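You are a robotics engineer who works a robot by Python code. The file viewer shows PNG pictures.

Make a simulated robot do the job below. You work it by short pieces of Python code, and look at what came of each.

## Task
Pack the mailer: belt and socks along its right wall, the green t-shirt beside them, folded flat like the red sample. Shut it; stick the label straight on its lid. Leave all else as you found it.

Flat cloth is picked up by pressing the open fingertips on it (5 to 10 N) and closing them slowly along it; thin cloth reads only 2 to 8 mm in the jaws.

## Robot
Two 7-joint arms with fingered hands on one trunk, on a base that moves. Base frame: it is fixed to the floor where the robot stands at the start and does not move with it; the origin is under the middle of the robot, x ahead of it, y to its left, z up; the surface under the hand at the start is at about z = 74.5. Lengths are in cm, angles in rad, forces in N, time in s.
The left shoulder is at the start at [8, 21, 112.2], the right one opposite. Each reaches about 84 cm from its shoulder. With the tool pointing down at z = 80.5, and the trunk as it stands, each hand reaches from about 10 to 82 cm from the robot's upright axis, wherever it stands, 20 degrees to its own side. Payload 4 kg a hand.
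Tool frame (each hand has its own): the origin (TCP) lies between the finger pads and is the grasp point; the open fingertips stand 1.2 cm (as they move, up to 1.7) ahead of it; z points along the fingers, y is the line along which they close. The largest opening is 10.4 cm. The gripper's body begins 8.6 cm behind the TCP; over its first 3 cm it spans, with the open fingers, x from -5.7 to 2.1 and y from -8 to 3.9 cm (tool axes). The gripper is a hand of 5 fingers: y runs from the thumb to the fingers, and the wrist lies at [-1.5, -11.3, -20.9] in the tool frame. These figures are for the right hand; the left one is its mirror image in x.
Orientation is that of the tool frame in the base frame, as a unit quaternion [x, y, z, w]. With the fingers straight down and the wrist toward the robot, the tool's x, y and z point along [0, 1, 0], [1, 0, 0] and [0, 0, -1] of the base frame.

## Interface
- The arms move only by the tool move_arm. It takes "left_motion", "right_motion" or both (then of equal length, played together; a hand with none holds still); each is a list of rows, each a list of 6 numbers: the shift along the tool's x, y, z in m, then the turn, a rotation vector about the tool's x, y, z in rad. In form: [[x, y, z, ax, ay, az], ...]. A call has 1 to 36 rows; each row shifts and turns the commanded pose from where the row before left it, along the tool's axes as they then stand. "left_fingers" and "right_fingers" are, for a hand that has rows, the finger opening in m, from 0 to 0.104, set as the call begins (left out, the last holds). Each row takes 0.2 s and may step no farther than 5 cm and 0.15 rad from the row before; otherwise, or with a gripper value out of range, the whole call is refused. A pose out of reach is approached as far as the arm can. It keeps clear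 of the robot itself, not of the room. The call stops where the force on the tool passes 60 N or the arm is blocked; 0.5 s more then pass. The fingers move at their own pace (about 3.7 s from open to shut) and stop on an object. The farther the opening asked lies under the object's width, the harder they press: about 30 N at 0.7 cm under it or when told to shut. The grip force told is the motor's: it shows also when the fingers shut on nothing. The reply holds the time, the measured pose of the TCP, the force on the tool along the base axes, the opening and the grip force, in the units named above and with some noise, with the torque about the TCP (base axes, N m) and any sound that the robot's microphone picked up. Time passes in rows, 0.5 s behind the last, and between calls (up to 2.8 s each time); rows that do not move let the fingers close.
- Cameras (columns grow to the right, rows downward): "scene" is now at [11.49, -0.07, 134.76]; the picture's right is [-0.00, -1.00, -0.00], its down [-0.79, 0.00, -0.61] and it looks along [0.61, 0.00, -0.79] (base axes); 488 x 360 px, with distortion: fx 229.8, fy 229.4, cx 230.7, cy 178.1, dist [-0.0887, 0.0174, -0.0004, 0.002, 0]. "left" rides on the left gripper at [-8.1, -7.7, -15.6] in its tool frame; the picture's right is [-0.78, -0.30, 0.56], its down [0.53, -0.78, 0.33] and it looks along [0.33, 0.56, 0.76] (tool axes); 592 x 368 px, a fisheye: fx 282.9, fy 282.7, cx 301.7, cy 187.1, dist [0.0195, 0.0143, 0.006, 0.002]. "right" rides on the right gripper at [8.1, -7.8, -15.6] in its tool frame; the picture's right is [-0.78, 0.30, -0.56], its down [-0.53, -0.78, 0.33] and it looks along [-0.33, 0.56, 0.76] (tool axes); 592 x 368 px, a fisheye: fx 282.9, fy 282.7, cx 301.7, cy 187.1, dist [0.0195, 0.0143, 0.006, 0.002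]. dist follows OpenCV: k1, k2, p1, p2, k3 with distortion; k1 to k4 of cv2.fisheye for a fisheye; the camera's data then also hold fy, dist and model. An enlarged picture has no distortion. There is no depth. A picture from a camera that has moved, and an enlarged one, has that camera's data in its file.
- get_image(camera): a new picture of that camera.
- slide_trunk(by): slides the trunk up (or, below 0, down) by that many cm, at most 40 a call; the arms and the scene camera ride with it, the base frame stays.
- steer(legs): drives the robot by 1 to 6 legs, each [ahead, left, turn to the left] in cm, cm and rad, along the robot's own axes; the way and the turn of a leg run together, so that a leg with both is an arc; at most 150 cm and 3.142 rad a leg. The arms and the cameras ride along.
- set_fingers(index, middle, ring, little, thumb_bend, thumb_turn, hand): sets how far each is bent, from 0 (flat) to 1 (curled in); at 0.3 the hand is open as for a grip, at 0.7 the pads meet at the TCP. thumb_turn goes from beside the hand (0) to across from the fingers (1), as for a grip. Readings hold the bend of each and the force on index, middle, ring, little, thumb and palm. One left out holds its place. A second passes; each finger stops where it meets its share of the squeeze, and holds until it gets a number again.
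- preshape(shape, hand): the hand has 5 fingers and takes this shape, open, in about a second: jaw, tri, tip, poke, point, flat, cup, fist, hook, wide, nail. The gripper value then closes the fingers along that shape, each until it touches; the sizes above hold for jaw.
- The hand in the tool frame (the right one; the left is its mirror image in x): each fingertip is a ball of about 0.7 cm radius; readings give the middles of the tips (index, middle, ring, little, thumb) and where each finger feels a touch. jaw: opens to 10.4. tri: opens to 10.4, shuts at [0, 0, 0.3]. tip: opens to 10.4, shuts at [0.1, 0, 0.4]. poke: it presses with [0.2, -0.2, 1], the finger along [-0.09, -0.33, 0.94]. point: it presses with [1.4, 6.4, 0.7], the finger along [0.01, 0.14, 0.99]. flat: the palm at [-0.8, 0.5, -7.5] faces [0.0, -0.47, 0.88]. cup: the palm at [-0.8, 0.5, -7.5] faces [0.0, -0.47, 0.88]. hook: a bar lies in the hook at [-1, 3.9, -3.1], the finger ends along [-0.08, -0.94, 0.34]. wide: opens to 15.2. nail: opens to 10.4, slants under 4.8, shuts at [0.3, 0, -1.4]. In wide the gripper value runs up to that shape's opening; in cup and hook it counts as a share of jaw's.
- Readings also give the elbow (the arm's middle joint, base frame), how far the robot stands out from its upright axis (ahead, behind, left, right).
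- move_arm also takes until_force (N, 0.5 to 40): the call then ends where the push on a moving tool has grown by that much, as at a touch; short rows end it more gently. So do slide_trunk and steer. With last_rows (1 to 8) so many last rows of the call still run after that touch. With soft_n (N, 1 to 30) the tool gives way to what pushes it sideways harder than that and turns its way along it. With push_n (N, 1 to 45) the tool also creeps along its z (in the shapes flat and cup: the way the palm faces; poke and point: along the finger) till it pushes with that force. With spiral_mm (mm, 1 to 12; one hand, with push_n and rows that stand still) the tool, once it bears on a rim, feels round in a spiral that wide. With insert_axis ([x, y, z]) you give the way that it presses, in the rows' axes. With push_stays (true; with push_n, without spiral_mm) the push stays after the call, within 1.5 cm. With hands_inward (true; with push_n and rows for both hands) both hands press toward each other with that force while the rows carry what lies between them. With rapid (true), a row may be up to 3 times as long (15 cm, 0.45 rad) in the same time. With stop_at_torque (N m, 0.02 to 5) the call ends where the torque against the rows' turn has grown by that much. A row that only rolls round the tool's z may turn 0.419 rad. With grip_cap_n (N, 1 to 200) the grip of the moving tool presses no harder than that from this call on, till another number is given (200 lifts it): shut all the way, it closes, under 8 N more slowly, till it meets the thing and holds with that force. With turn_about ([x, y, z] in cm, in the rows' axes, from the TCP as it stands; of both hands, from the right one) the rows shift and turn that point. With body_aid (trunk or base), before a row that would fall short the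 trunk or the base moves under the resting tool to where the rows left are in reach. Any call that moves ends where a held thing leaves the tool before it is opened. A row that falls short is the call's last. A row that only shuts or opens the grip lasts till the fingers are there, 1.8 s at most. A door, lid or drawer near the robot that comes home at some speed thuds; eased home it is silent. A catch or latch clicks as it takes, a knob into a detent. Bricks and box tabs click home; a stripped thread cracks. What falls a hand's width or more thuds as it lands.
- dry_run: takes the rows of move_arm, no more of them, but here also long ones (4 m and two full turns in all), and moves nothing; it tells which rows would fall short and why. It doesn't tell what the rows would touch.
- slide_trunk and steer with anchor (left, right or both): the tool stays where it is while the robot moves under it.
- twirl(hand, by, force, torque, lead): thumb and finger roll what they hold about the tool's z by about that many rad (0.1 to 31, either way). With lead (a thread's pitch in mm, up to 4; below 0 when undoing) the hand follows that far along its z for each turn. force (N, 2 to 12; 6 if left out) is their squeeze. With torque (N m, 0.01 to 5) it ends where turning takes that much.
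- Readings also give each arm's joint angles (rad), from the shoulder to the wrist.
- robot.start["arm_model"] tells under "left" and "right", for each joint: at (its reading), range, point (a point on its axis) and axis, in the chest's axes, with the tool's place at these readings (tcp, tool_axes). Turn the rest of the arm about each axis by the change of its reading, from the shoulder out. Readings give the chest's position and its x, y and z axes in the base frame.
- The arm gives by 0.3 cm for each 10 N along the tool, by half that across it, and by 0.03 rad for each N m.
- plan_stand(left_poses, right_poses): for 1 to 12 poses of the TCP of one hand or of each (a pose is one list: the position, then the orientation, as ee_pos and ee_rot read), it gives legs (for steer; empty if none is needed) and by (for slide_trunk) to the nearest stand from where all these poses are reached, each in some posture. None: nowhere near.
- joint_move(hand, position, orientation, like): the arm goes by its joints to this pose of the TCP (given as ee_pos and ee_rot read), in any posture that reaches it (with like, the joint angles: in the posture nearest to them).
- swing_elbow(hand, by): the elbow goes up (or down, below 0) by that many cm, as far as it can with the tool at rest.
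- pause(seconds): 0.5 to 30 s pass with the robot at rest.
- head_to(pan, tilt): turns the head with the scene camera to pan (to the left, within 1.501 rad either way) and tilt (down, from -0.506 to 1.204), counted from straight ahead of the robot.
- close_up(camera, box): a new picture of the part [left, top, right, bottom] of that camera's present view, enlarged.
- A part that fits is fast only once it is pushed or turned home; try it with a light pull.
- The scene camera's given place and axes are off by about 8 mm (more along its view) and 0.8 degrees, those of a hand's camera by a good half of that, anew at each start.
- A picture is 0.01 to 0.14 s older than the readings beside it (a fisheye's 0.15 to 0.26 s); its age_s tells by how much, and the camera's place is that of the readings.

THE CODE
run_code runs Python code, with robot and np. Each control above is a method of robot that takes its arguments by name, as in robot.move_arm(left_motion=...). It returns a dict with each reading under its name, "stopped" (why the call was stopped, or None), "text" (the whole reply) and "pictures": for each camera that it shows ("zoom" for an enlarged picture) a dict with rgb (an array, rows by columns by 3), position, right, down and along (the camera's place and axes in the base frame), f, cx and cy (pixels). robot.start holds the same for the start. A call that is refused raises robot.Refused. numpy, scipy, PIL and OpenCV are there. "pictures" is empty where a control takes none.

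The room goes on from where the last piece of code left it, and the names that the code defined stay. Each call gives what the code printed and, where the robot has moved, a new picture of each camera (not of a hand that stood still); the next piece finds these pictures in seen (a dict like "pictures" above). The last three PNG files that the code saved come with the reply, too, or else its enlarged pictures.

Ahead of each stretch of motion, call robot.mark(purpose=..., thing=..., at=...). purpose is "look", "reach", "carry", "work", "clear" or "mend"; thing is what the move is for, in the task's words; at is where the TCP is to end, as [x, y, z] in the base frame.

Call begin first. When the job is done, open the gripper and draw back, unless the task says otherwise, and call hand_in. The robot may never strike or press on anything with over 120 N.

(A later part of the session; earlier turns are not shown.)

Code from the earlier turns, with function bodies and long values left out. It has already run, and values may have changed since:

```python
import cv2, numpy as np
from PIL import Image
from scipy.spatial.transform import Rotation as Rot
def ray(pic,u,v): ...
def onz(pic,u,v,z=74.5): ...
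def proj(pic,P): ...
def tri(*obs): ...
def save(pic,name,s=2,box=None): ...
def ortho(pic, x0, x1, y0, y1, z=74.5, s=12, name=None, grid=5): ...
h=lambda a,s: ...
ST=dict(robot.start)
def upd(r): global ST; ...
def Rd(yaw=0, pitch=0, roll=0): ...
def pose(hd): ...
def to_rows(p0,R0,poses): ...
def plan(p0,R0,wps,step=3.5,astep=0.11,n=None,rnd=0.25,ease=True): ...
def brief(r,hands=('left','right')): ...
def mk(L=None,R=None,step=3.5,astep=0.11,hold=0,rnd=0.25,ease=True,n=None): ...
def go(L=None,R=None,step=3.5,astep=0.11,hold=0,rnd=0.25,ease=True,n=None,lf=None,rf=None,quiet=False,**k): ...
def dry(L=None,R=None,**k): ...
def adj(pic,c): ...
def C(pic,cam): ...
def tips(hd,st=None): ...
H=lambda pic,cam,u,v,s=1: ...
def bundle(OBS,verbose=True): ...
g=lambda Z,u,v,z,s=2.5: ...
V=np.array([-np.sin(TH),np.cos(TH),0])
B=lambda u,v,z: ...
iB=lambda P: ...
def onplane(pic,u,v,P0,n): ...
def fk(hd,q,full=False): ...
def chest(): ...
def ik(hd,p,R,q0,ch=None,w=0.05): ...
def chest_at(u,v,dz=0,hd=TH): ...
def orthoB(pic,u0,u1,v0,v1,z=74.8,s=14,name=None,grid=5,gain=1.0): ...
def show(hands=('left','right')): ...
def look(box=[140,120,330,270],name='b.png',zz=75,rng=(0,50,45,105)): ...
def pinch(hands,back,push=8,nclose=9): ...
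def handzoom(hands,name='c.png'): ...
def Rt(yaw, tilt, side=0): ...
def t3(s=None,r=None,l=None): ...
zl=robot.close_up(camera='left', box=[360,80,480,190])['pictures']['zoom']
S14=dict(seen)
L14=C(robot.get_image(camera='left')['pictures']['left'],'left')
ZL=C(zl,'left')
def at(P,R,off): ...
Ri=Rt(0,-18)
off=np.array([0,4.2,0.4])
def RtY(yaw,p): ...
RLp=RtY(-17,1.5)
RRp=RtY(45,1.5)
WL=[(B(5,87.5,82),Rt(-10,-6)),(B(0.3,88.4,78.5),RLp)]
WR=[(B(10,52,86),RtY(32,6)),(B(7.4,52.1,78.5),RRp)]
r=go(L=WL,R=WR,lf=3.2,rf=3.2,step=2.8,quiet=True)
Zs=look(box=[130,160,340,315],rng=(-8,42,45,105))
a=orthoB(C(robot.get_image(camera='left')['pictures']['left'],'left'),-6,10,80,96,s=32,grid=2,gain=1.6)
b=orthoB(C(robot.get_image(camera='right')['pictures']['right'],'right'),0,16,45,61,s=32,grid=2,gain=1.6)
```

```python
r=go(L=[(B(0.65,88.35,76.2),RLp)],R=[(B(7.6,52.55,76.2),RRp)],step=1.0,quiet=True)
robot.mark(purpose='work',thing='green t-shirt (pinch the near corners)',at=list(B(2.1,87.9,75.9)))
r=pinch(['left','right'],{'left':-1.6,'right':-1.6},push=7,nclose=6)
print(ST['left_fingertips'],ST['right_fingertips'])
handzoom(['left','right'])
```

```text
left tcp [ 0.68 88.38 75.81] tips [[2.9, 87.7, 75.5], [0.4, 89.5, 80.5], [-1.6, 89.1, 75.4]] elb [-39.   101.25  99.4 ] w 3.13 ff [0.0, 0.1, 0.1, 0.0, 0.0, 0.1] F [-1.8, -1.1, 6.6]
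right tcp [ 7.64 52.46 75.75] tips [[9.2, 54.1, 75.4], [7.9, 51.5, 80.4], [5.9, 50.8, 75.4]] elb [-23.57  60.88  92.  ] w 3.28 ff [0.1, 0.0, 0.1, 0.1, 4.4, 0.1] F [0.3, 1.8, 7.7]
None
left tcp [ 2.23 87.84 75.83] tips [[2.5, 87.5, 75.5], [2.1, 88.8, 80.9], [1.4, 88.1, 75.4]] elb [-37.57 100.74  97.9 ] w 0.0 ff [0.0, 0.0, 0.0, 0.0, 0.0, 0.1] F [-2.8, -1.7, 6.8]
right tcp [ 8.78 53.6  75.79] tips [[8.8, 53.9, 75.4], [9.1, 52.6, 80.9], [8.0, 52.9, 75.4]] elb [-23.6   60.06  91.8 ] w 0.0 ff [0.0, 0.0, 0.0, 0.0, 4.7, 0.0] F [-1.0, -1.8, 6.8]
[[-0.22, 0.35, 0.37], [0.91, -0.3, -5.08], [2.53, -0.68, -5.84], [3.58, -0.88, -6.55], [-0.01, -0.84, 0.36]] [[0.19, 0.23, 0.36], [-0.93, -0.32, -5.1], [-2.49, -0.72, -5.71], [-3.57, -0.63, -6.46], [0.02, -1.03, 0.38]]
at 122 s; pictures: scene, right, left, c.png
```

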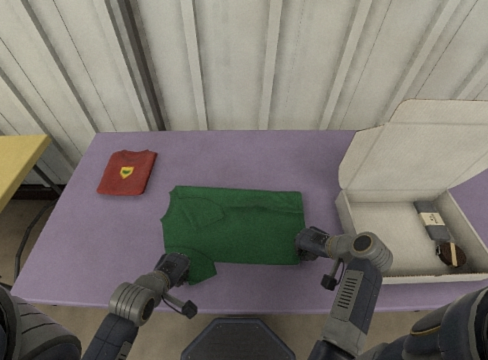

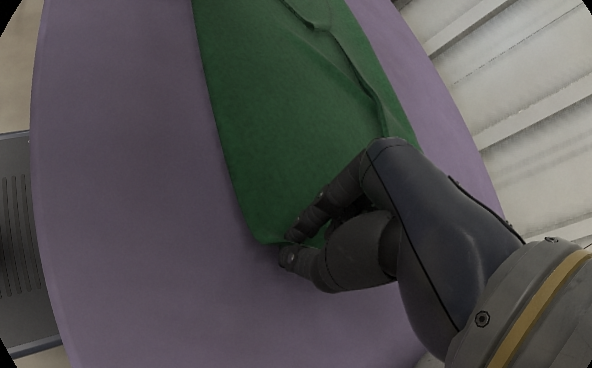

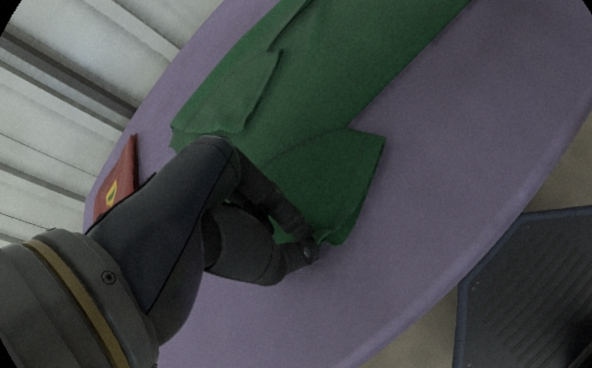

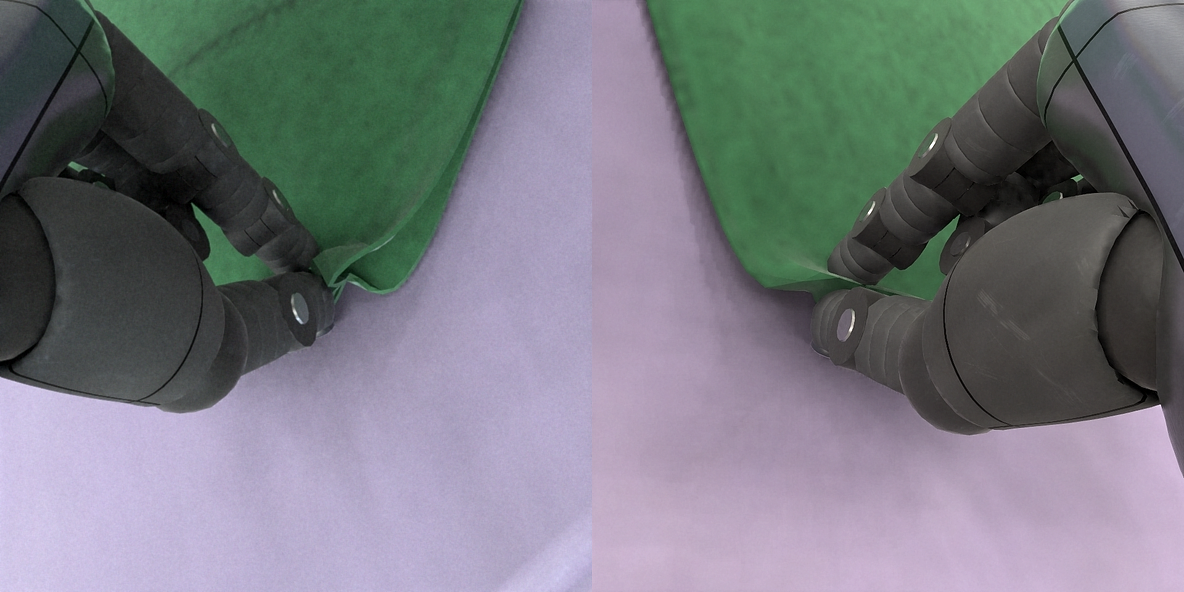

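```python
def arcL(t):  # t degrees
    a=np.radians(t); rho=14.4
    return (B(16.3-rho*np.cos(a), 87.1+0.85*np.cos(a), max(75.1+0.93*rho*np.sin(a),76.0)+max(0,t-120)/60*1.2), Rt(-17*max(0,1-t/120),-35*max(0,t-30)/150))
def arcR(t):
    a=np.radians(t); rho=5.8
    return (B(14.3-rho*np.cos(a), 53.0+0.35*np.cos(a), max(75.4+1.0*rho*np.sin(a),76.0)+max(0,t-120)/60*0.9), Rt(45-40*min(1,t/130),-35*max(0,t-30)/150))
robot.mark(purpose='work',thing='green t-shirt (fold the near side in)',at=list(arcL(180)[0]))
ts=[15,30,45,60,75]
dry(L=[arcL(t) for t in range(15,181,15)],R=[arcR(t) for t in range(15,181,15)],n=12,ease=False,rnd=0)
def play(PL=None,PR=None,hold=0,lf=None,rf=None,**k):
    kw={}
    if PL is not None: kw['left_motion']=to_rows(*pose('left'),PL)+[[0.]*6]*hold
    if PR is not None: kw['right_motion']=to_rows(*pose('right'),PR)+[[0.]*6]*hold
    if lf is not None: kw['left_fingers']=lf/100
    if rf is not None: kw['right_fingers']=rf/100
    r=upd(robot.move_arm(**kw,**k))
    print('stopped',r['stopped'],[l for l in r['text'].split('\n') if any(s in l.lower() for s in('short','sound','heard','click','thud'))]); return r
ts=[8,14,21,29,37,45,53,61,68,73,75]
r=play([arcL(t) for t in ts],[arcR(t) for t in ts]); show()
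z=robot.close_up(camera='scene', box=[130,160,340,315])['pictures']['zoom']; save(np.clip(z['rgb']*1.4,0,255),'b.png',2)
handzoom(['left','right'])
```

```text
every row is in reach
left fingertips at the last pose, as now bent (base frame): [[97.8, 63.4, 76.3], [100.5, 63.9, 81.3], [101.1, 65.5, 82.1], [101.6, 66.5, 82.7], [96.8, 63.8, 77.1]]
right fingertips at the last pose, as now bent (base frame): [[80.5, 33.2, 76.0], [82.9, 31.5, 80.8], [82.8, 29.9, 81.5], [83.0, 28.7, 82.0], [79.3, 33.2, 76.8]]
stopped None []
left tcp [12.67 87.28 87.85] tips [[12.9, 87.0, 87.4], [13.6, 88.1, 93.5], [11.8, 87.4, 87.7]] elb [-16.52  92.64  90.2 ] w 0.0 ff [0.1, 0.1, 0.0, 0.0, 0.0, 0.1] F [-2.7, 0.4, 0.7]
right tcp [12.8  53.12 80.58] tips [[13.0, 53.4, 80.2], [14.0, 52.1, 86.2], [11.8, 52.8, 80.4]] elb [-20.28  51.66  90.2 ] w 0.0 ff [0.0, 0.0, 0.0, 0.0, 0.0, 0.1] F [0.0, -0.3, -0.6]
at 124 s; pictures: scene, right, left, b.png, c.png
```

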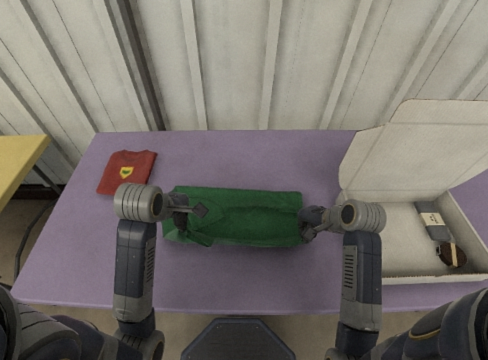

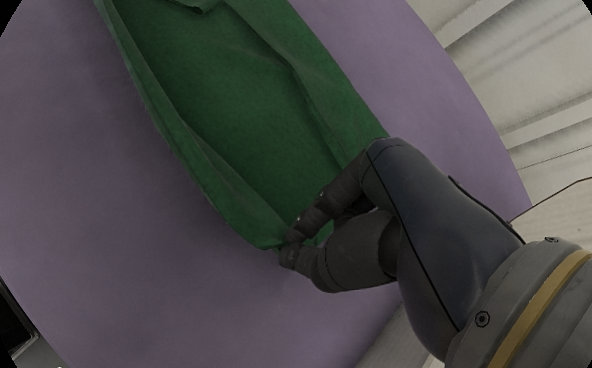

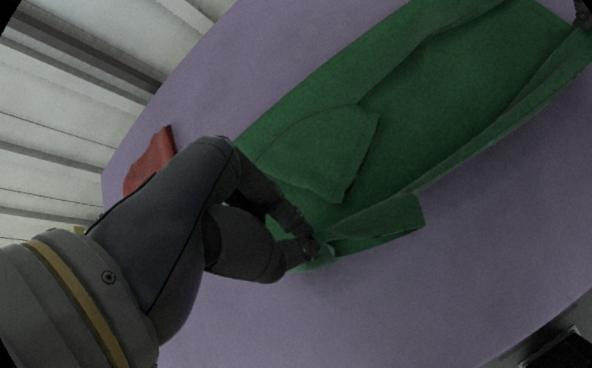

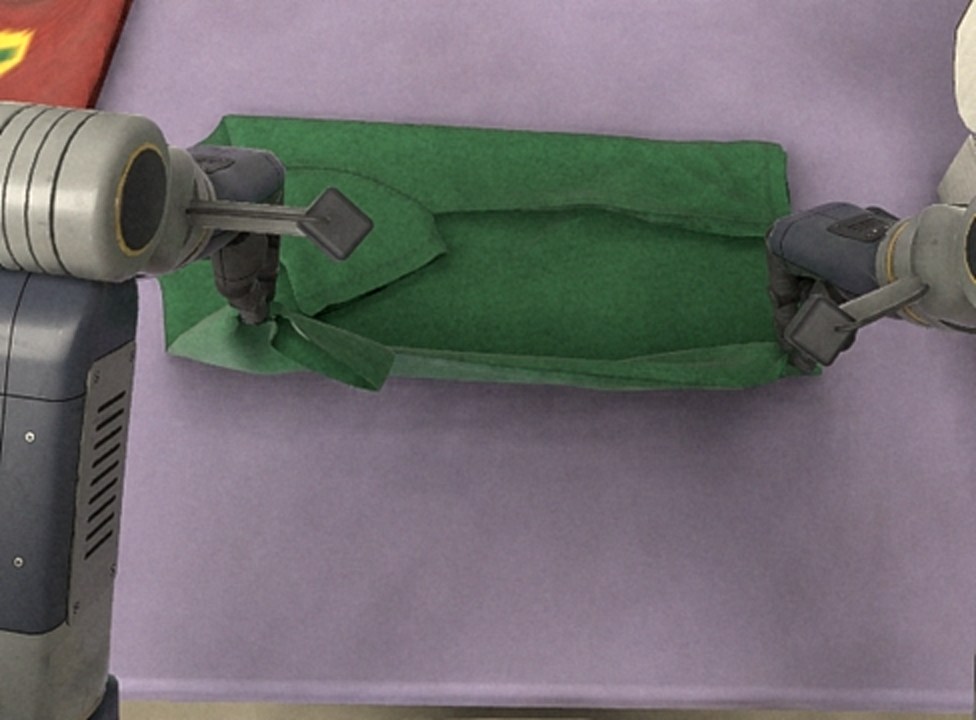

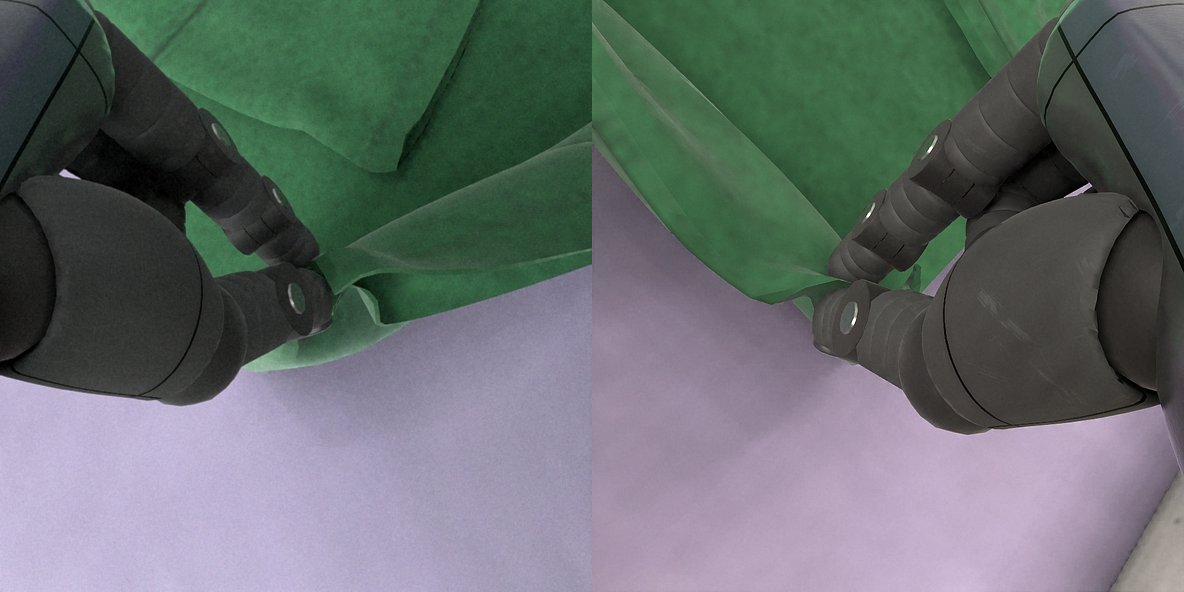

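```python
def arcL2(t):
    p,_=arcL(t); return (p,Rt(-6.4+(t-75)/105*20,-35*max(0,t-30)/150))
def arcR2(t):
    p,_=arcR(t); return (p+V*(-0.5*(t-75)/105),Rt(22-(t-75)/105*47,-35*max(0,t-30)/150))
ts=[79,86,94,102,110,118,126,134,142,150,158,165,170,172]
PL=[arcL2(t) for t in ts]; PR=[arcR2(t) for t in ts]
print(robot.dry_run(left_motion=to_rows(*pose('left'),PL),right_motion=to_rows(*pose('right'),PR))['text'][:200])
r=play(PL,PR); show()
Zs=look(box=[130,160,340,315],rng=(-8,42,45,105))
```

```text
every row is in reach
left fingertips at the last pose, as now bent (base frame): [[97.7, 63.5, 77.4], [100.5, 63.9, 83.1], [100.8, 65.4, 84.0], [101.1, 66.5, 84.6], [96.6, 63.7, 78.1]]
right fingerti
stopped None []
left tcp [30.57 86.14 77.98] tips [[30.7, 86.0, 77.5], [33.3, 86.9, 83.0], [29.6, 86.0, 78.2]] elb [ 2.32 88.67 99.3 ] w 0.0 ff [0.0, 0.0, 0.1, 0.1, 0.1, 0.1] F [-0.1, 0.0, 0.6]
right tcp [20.01 52.12 77.  ] tips [[20.2, 52.2, 76.5], [22.7, 51.4, 82.1], [19.0, 52.4, 77.2]] elb [-4.92 42.86 94.8 ] w 0.0 ff [0.0, 0.0, 0.1, 0.0, 0.0, 0.1] F [0.4, 1.1, -0.4]
at 128 s; pictures: scene, right, left, b.png, a.png
```

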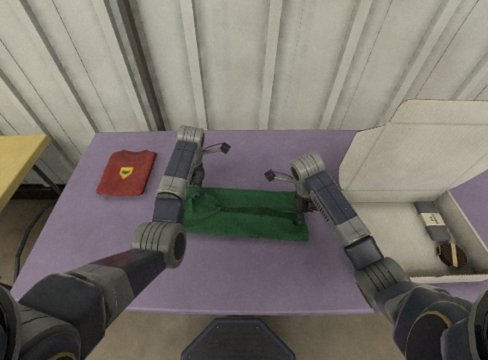

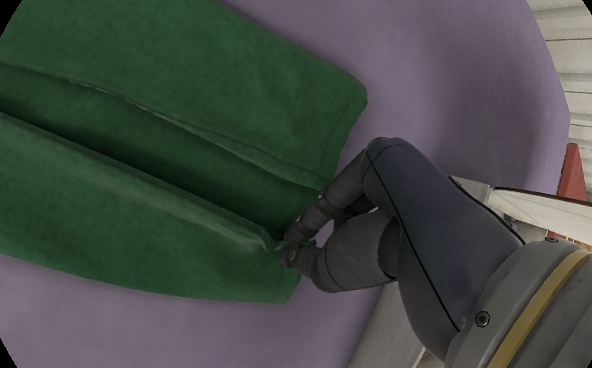

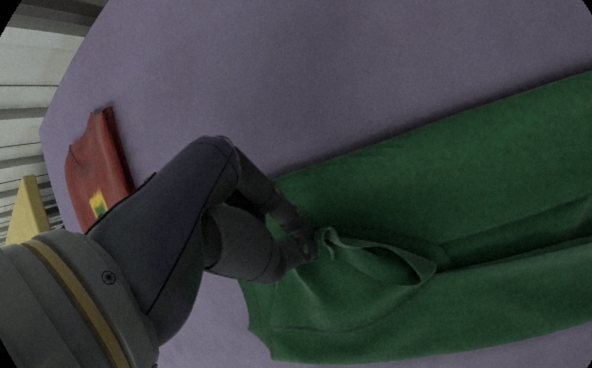

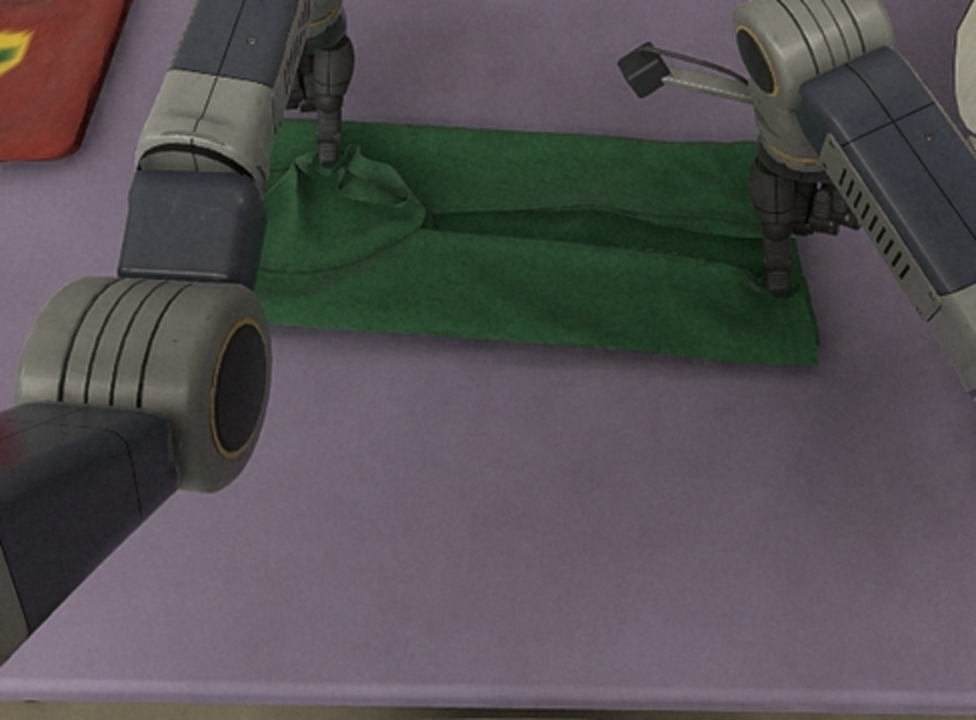

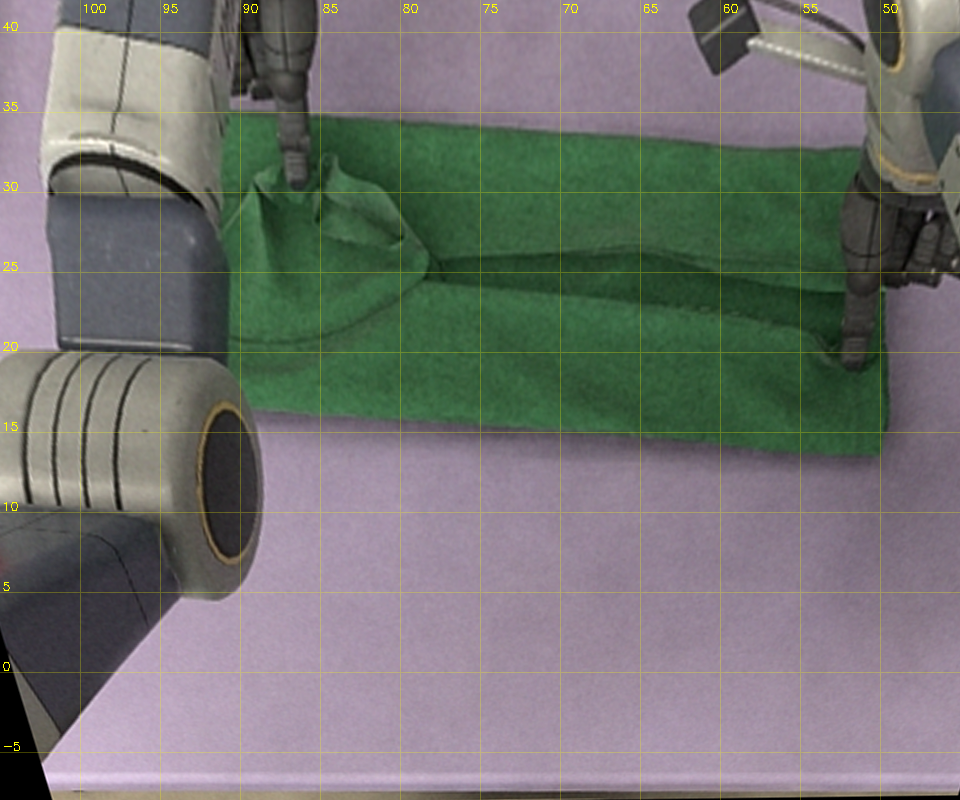

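```python
robot.mark(purpose='clear',thing='green t-shirt (near corners)',at=list(B(30,106,88)))
r=go(L=[(B(31.3,86.1,77.7),Rt(13,-28))],R=[(B(20.7,52.0,77.0),Rt(-22,-28))],lf=2.4,rf=2.4,n=2,hold=1,quiet=True)
WL=[(B(33.5,86,77.4),Rt(8,-8)),(B(37.5,86,77.2),Rt(3,4)),(B(39,87,81),Rt(0,4))]
WR=[(B(22.5,51.2,76.8),Rt(-22,-8)),(B(25.3,49.5,76.8),Rt(-18,4)),(B(26,50,81),Rt(-10,4))]
r=go(L=WL,R=WR,step=1.5,astep=0.1,rnd=0.12,quiet=True); print(r['stopped'])
WL=[(B(34,98,88),Rt(-15,5)),(B(26,110,91),Rt(-35,5))]; WR=[(B(20,50,88),Rt(0,8)),(B(13,49,91),Rt(5,10))]
r=go(L=WL,R=WR,quiet=True); print(r['stopped']); show()
Zs=look(box=[140,165,330,265],rng=(5,42,45,105))
```

```text
None
None
left tcp [ 26.11 110.05  91.04] tips [[27.7, 108.9, 90.9], [25.9, 111.0, 95.8], [24.5, 111.2, 90.5]] elb [ -3.16 100.49  95.4 ] w 2.46 ff [0.0, 0.1, 0.0, 0.0, 0.0, 0.1] F [-1.8, -1.9, 1.5]
right tcp [13.   49.07 91.05] tips [[14.8, 49.2, 91.0], [11.9, 48.2, 95.7], [11.1, 48.9, 90.5]] elb [-22.32  57.87  91.  ] w 2.2 ff [0.1, 0.1, 0.0, 0.0, 0.1, 0.0] F [2.0, -1.1, -1.1]
at 135 s; pictures: scene, right, left, b.png, a.png
```

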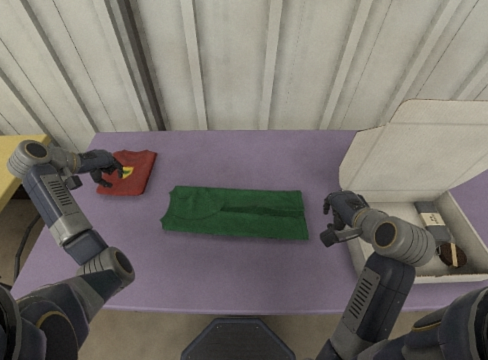

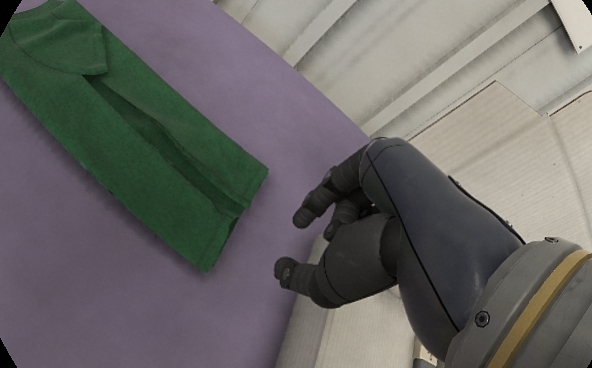

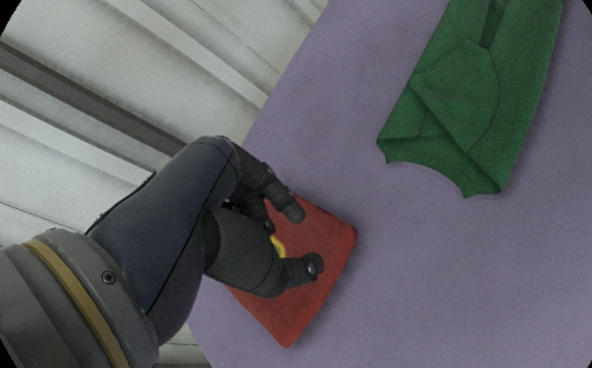

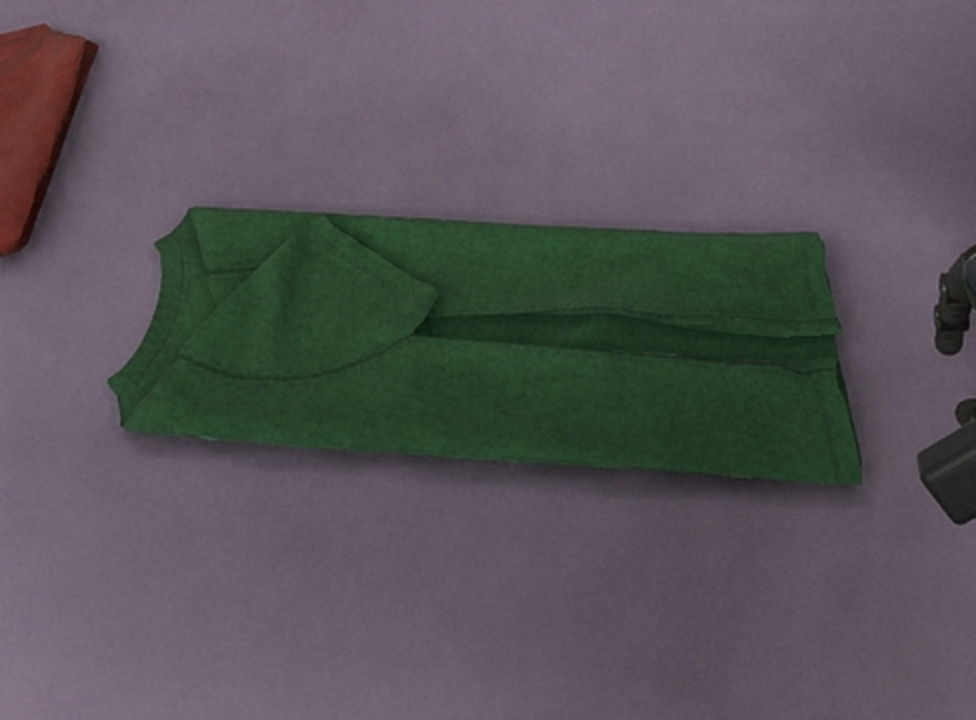

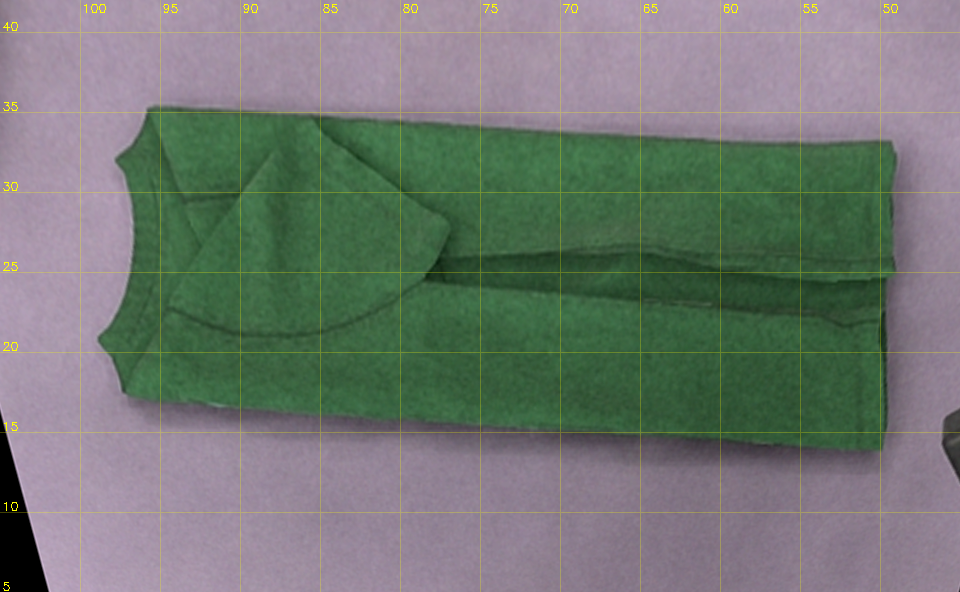

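```python
S15=dict(seen); R15=C(S15['right'],'right'); L15=C(S15['left'],'left')
zr=robot.close_up(camera='right', box=[160,140,290,280])['pictures']['zoom']; save(np.clip(zr['rgb']*1.6,0,255),'a.png',1.6)
for n,s_,r_ in (('hemN',(861,485),(206,272)),('hemF',(820,233),(268,169))):
    P,e=tri((Zs,h(s_[0],2),h(s_[1],2)),(R15,*r_)); print(n,iB(P),e)
for n,s_,l_ in (('shN',(123,426),(500,193)),('shF',(191,208),(377,143)),('colN',(108,381),(465,197)),('colF',(155,244),(388,163))):
    P,e=tri((Zs,h(s_[0],2),h(s_[1],2)),(L15,*l_)); print(n,iB(P),e)
orthoB(R15,8,38,44,64,z=75.2,s=26,grid=2,gain=1.6,name='b.png')
for dz in (0,4,8):
    out=[]
    for hd,u,v,z,R in (('left',30.5,51.8,75.8,Rt(-60,0)),('left',32,73,95,Rt(-72,0,-12)),('left',33,92.5,78,Rt(-85,0,-30)),('right',16.5,52.3,75.8,Rt(60,0)),('right',18,73,95,Rt(72,0,-12)),('right',19.5,93,78,Rt(85,0,-30))):
        q,e,pts=ik(hd,B(u,v,z),R,np.array([0.3,0.4,-0.3,1.6,0.2,-1.5,0]),chest_at(-26.1,72.8,dz)); out.append('%.1f/%.0f,%.0f,%.0f j4=%.1f j6=%.1f'%(e,*iB(pts[3]),q[3],q[5]))
    print(dz,out)
```

```text
hemN [13.28 50.53 76.73] [0.18, 0.18]
hemF [31.89 49.77 76.65] [0.1, 0.1]
shN [17.89 97.3  74.51] [0.15, 0.15]
shF [35.63 95.74 74.7 ] [0.13, 0.13]
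colN [21.4  99.04 74.33] [0.26, 0.26]
colF [32.7  97.99 74.34] [0.24, 0.24]
0 ['0.0/3,82,95 j4=0.5 j6=-1.0', '0.0/6,94,95 j4=1.1 j6=-1.7', '0.0/6,102,97 j4=0.2 j6=-1.7', '0.0/-14,49,83 j4=1.7 j6=-1.8', '0.0/5,52,94 j4=1.7 j6=-2.0', '0.0/2,70,99 j4=0.4 j6=-1.5']
4 ['0.0/3,81,99 j4=0.4 j6=-0.8', '0.0/5,94,97 j4=1.1 j6=-1.6', '0.7/6,102,101 j4=0.0 j6=-1.6', '0.0/-15,49,86 j4=1.7 j6=-1.7', '0.0/3,52,95 j4=1.7 j6=-2.0', '0.0/1,70,103 j4=0.3 j6=-1.4']
8 ['0.0/3,80,104 j4=0.2 j6=-0.7', '0.0/4,94,100 j4=1.1 j6=-1.5', '1.9/6,102,104 j4=0.0 j6=-1.6', '0.0/-16,50,90 j4=1.6 j6=-1.6', '0.0/0,51,97 j4=1.7 j6=-1.9', '0.0/1,71,107 j4=0.1 j6=-1.2']
at 135 s; pictures: a.png, b.png
```

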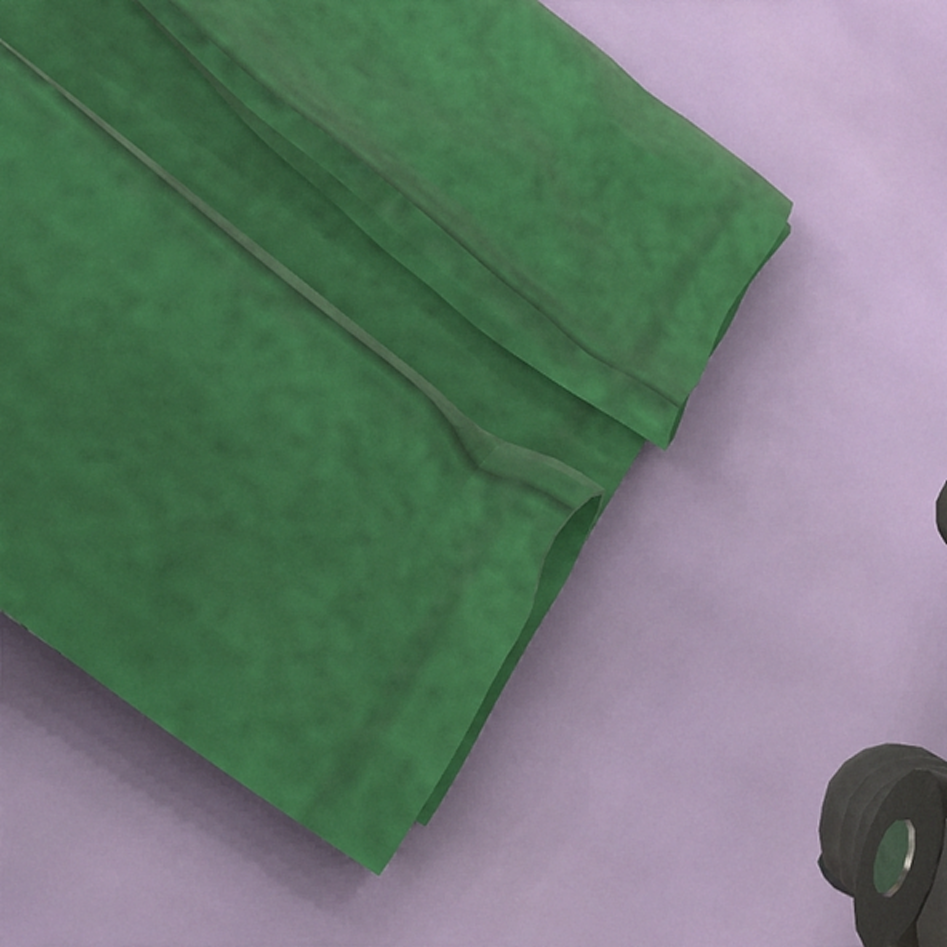

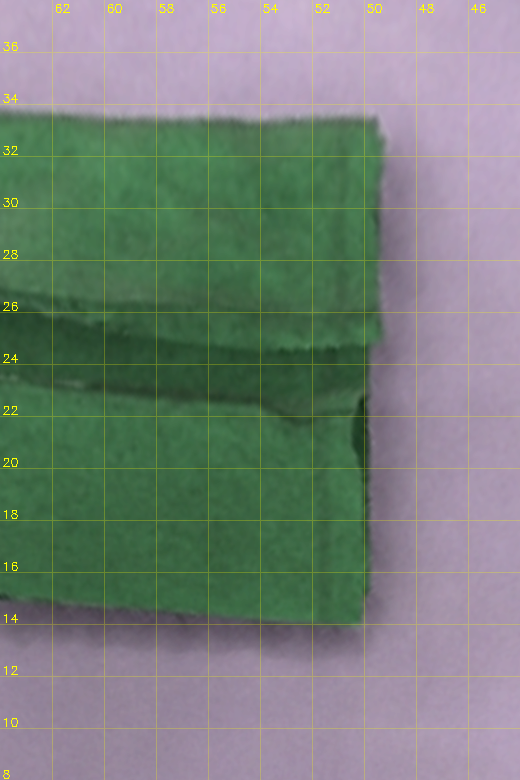

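```python
robot.mark(purpose='reach',thing='green t-shirt (hem corners)',at=list(B(30,52,76)))
r=upd(robot.steer(legs=[[3,0,0]])); r=upd(robot.slide_trunk(by=-5)); print(iB(ST['robot x, y, heading'][:2]+[0]),ST['chest position']); show()
RLp=RtY(-60,1.0); RRp=RtY(60,1.0)
pLh=B(30.0,51.95,79); pRh=B(16.1,52.45,79)
WL=[(B(29,90,89),Rt(-45,3)),(B(30,58,84),RLp),(pLh,RLp)]; WR=[(B(15,50,86),RtY(35,5)),(B(15.8,52,83),RRp),(pRh,RRp)]
dry(L=WL,R=WR)
```

```text
[-23.91  72.5    0.  ] [42.09, 61.58, 115.16]
left tcp [ 29.17 110.07  86.06] tips [[30.8, 108.9, 85.9], [28.9, 111.0, 90.8], [27.5, 111.2, 85.6]] elb [ -0.1  100.53  90.4 ] w 2.46 ff [0.0, 0.0, 0.0, 0.0, 0.0, 0.0] F [-1.8, 0.5, 1.3]
right tcp [16.04 49.13 86.11] tips [[17.9, 49.2, 86.0], [15.0, 48.3, 90.8], [14.1, 49.0, 85.5]] elb [-19.24  57.81  86.  ] w 2.2 ff [0.1, 0.1, 0.1, 0.0, 0.1, 0.1] F [-1.4, 0.1, -1.7]
every row is in reach
left fingertips at the last pose, as now bent (base frame): [[90.5, 28.3, 78.6], [90.6, 30.9, 83.6], [92.0, 31.7, 84.5], [93.0, 32.1, 85.1], [89.3, 32.1, 78.6]]
right fingertips at the last pose, as now bent (base frame): [[77.8, 35.0, 78.5], [76.8, 32.6, 83.6], [77.8, 31.3, 84.4], [78.6, 30.4, 85.0], [75.1, 32.1, 78.5]]
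at 138 s; pictures: scene, right, left
```

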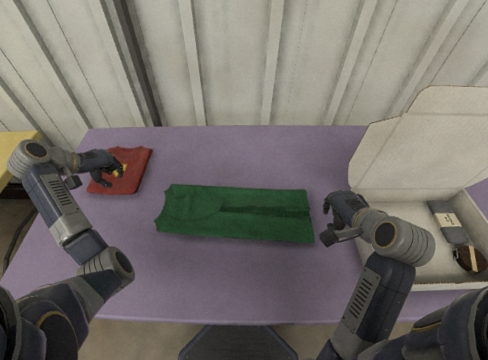

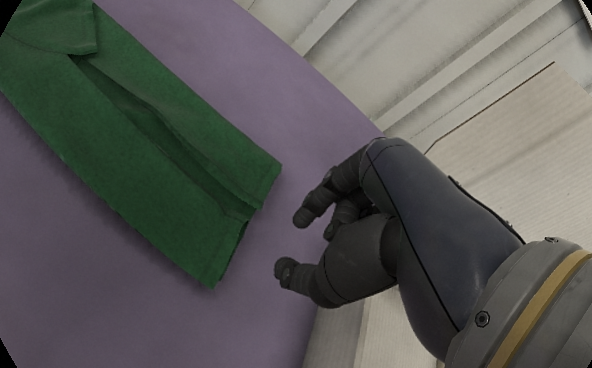

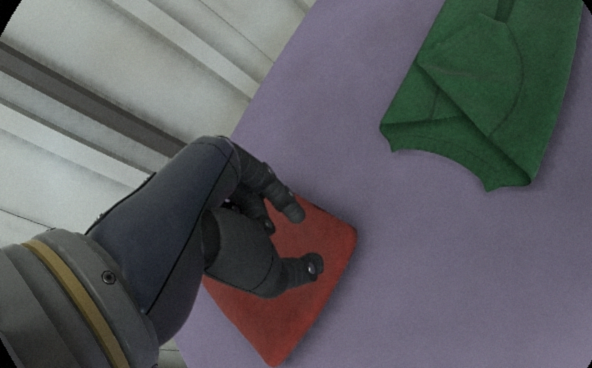

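```python
r=go(L=WL,R=WR,lf=3.8,rf=3.8,step=3.5,quiet=True); print(r['stopped'],[l for l in r['text'].split('\n') if 'short' in l]); show()
pl_=robot.get_image(camera='left')['pictures']['left']; pr_=robot.get_image(camera='right')['pictures']['right']
a=orthoB(C(pl_,'left'),10,38,44,64,z=75.5,s=24,grid=2,gain=1.7); b=orthoB(C(pr_,'right'),10,38,44,64,z=75.5,s=24,grid=2,gain=1.7)
Image.fromarray(np.hstack([a,b])).save('c.png')
```

```text
None []
left tcp [29.96 51.84 78.94] tips [[31.3, 49.5, 78.5], [30.6, 52.6, 83.6], [28.6, 54.2, 78.7]] elb [ 2.81 82.03 94.49] w 3.97 ff [0.1, 0.0, 0.0, 0.1, 0.1, 0.0] F [-1.1, 0.1, 1.8]
right tcp [16.09 52.3  78.82] tips [[17.3, 54.5, 78.5], [16.5, 51.4, 83.5], [14.7, 50.0, 78.5]] elb [-14.82  46.18  85.6 ] w 3.6 ff [0.0, 0.1, 0.1, 0.0, 0.0, 0.0] F [1.9, 0.6, -1.0]
at 142 s; pictures: scene, right, left, c.png
```

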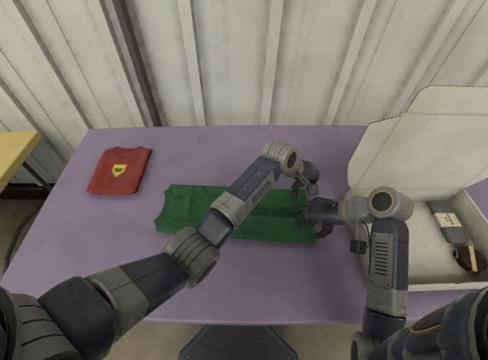

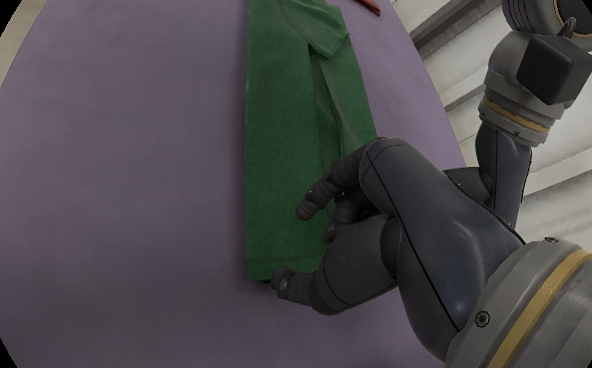

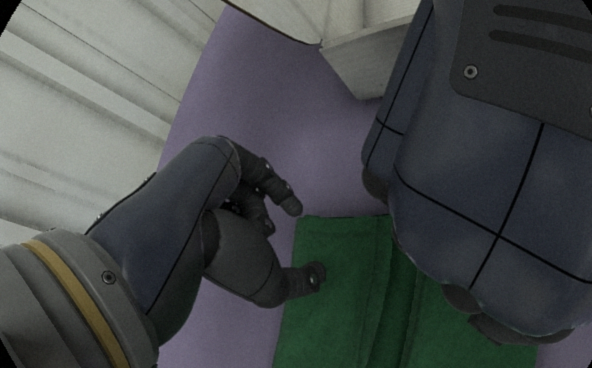

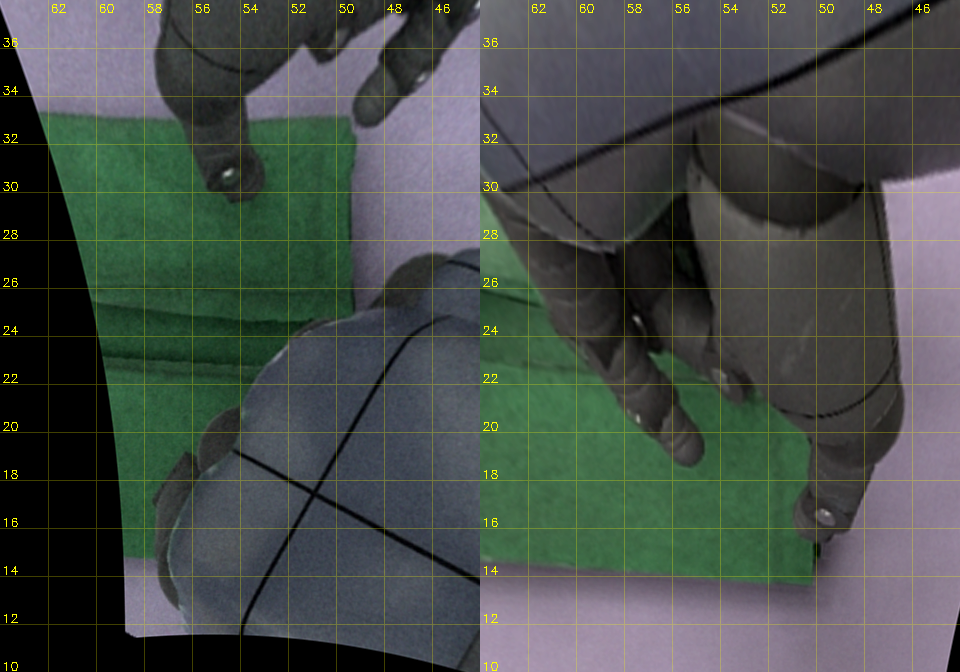

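```python
r=go(L=[(B(29.9,52.35,76.5),RLp)],R=[(B(16.2,52.85,76.5),RRp)],step=1.0,quiet=True)
robot.mark(purpose='work',thing='green t-shirt (pinch the hem corners)',at=list(B(29,54,76)))
r=pinch(['left','right'],{'left':1.7,'right':-1.6},push=7,nclose=7)
handzoom(['left','right'])
```

```text
left tcp [29.93 52.26 76.08] tips [[31.2, 50.0, 75.7], [30.5, 53.1, 80.8], [28.5, 54.7, 75.7]] elb [ 2.31 82.43 93.8 ] w 3.83 ff [0.0, 0.1, 0.1, 0.0, 0.1, 0.1] F [-2.9, 1.9, 5.3]
right tcp [16.23 52.99 75.92] tips [[17.5, 55.2, 75.7], [16.6, 52.1, 80.6], [14.9, 50.7, 75.6]] elb [-15.79  48.32  85.3 ] w 3.68 ff [0.0, 0.0, 0.1, 0.0, 0.1, 0.0] F [0.0, -2.4, 9.7]
None
left tcp [29.11 53.71 76.08] tips [[29.4, 53.1, 75.6], [29.7, 54.6, 81.3], [28.8, 54.3, 75.7]] elb [ 1.36 83.56 92.5 ] w 0.0 ff [0.1, 0.1, 0.0, 0.1, 0.1, 0.1] F [-3.1, -0.8, 8.0]
right tcp [17.05 54.32 75.96] tips [[17.3, 54.9, 75.5], [17.4, 53.5, 81.3], [16.7, 53.6, 75.6]] elb [-15.33  47.6   85.4 ] w 0.0 ff [0.1, 0.0, 0.1, 0.1, 0.0, 0.0] F [0.2, -1.1, 6.1]
at 148 s; pictures: scene, right, left, c.png
```

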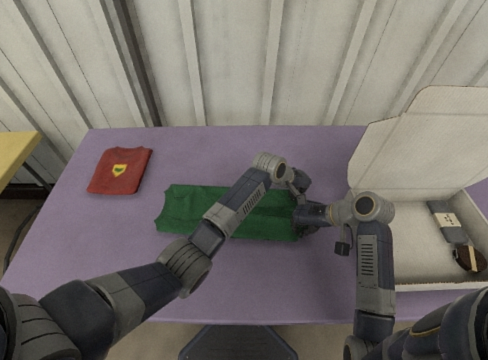

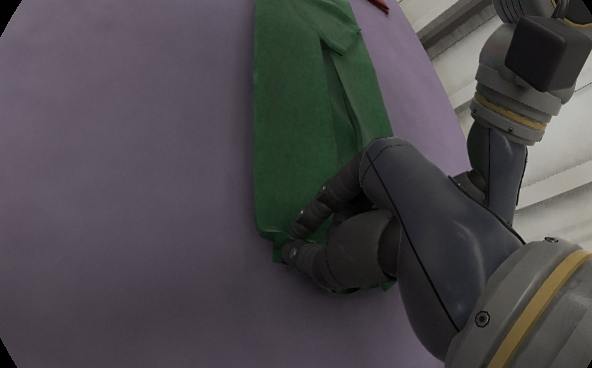

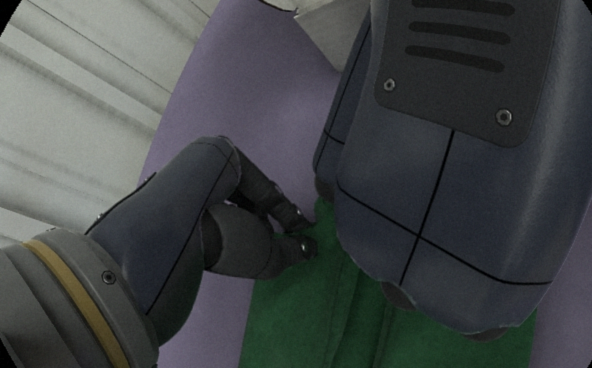

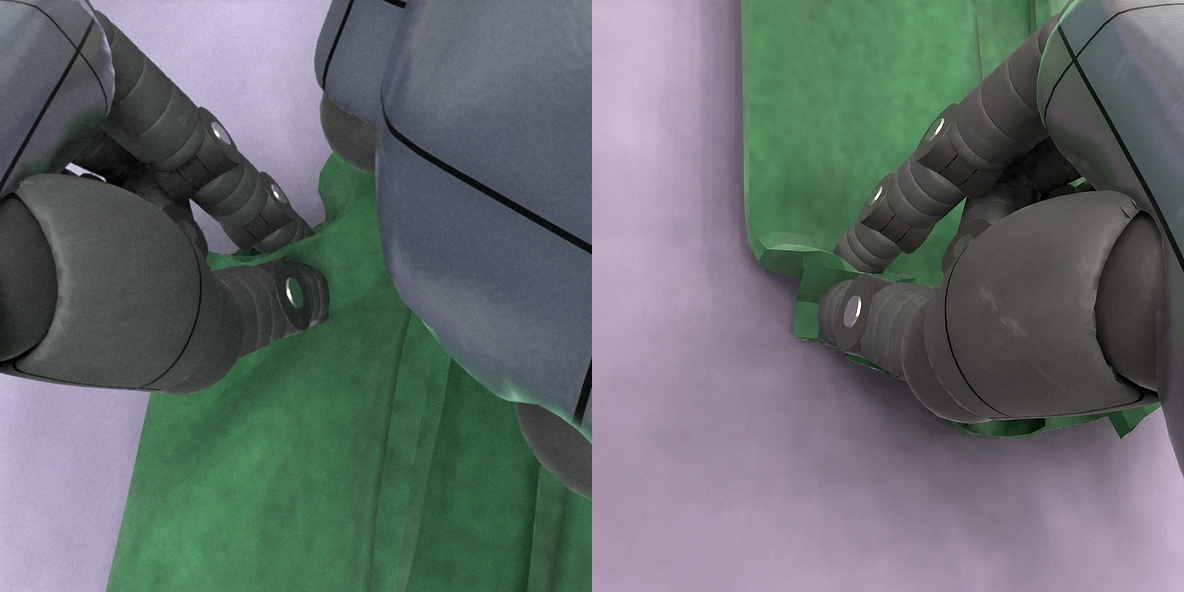

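```python
def arc3(t,hd):
    s=(1-np.cos(np.radians(t)))/2; a=np.sin(np.radians(t))
    z=76.1+16.2*max(a,0)**1.25+2.2*max(0,(t-90)/90)
    tl=-30*max(0,t-20)/160
    if hd=='left': return (B(29.1+3.2*s,53.7+37.7*s,z),Rt(-60-25*t/180,0,tl))
    return (B(17.05+3.15*s,54.3+38.8*s,z),Rt(60+25*t/180,0,tl))
ts=list(range(10,181,10))
print(robot.dry_run(left_motion=to_rows(*pose('left'),[arc3(t,'left') for t in ts]),right_motion=to_rows(*pose('right'),[arc3(t,'right') for t in ts]))['text'][:400])
robot.mark(purpose='work',thing='green t-shirt (fold the hem up to the shoulders)',at=list(arc3(180,'right')[0]))
ts=[6,12,19,26,33,40,47,54,60,63]
r=play([arc3(t,'left') for t in ts],[arc3(t,'right') for t in ts]); show()
z=robot.close_up(camera='scene', box=[140,120,340,270])['pictures']['zoom']; save(np.clip(z['rgb']*1.4,0,255),'b.png',2)
handzoom(['left','right'])
```

```text
every row is in reach
left fingertips at the last pose, as now bent (base frame): [[100.2, 67.6, 77.9], [101.8, 71.2, 82.4], [103.4, 71.7, 82.8], [104.7, 71.9, 83.2], [100.4, 68.8, 77.3]]
right fingertips at the last pose, as now bent (base frame): [[89.0, 73.0, 77.1], [90.2, 74.6, 82.6], [91.8, 74.3, 83.5], [92.9, 74.1, 84.0], [88.8, 71.7, 77.8]]
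stopped None []
left tcp [29.83 64.05 89.74] tips [[30.0, 63.3, 89.3], [30.6, 65.4, 95.4], [29.6, 64.6, 89.3]] elb [ 3.45 87.68 92.8 ] w 0.0 ff [0.0, 0.0, 0.0, 0.1, 0.0, 0.0] F [-1.2, -0.3, 3.0]
right tcp [17.98 65.02 89.75] tips [[18.2, 65.6, 89.2], [18.8, 65.5, 95.7], [17.9, 64.3, 89.5]] elb [ 0.05 40.65 91.9 ] w 0.0 ff [0.1, 0.0, 0.0, 0.0, 0.0, 0.0] F [0.3, -1.4, -3.1]
at 151 s; pictures: scene, right, left, b.png, c.png
```

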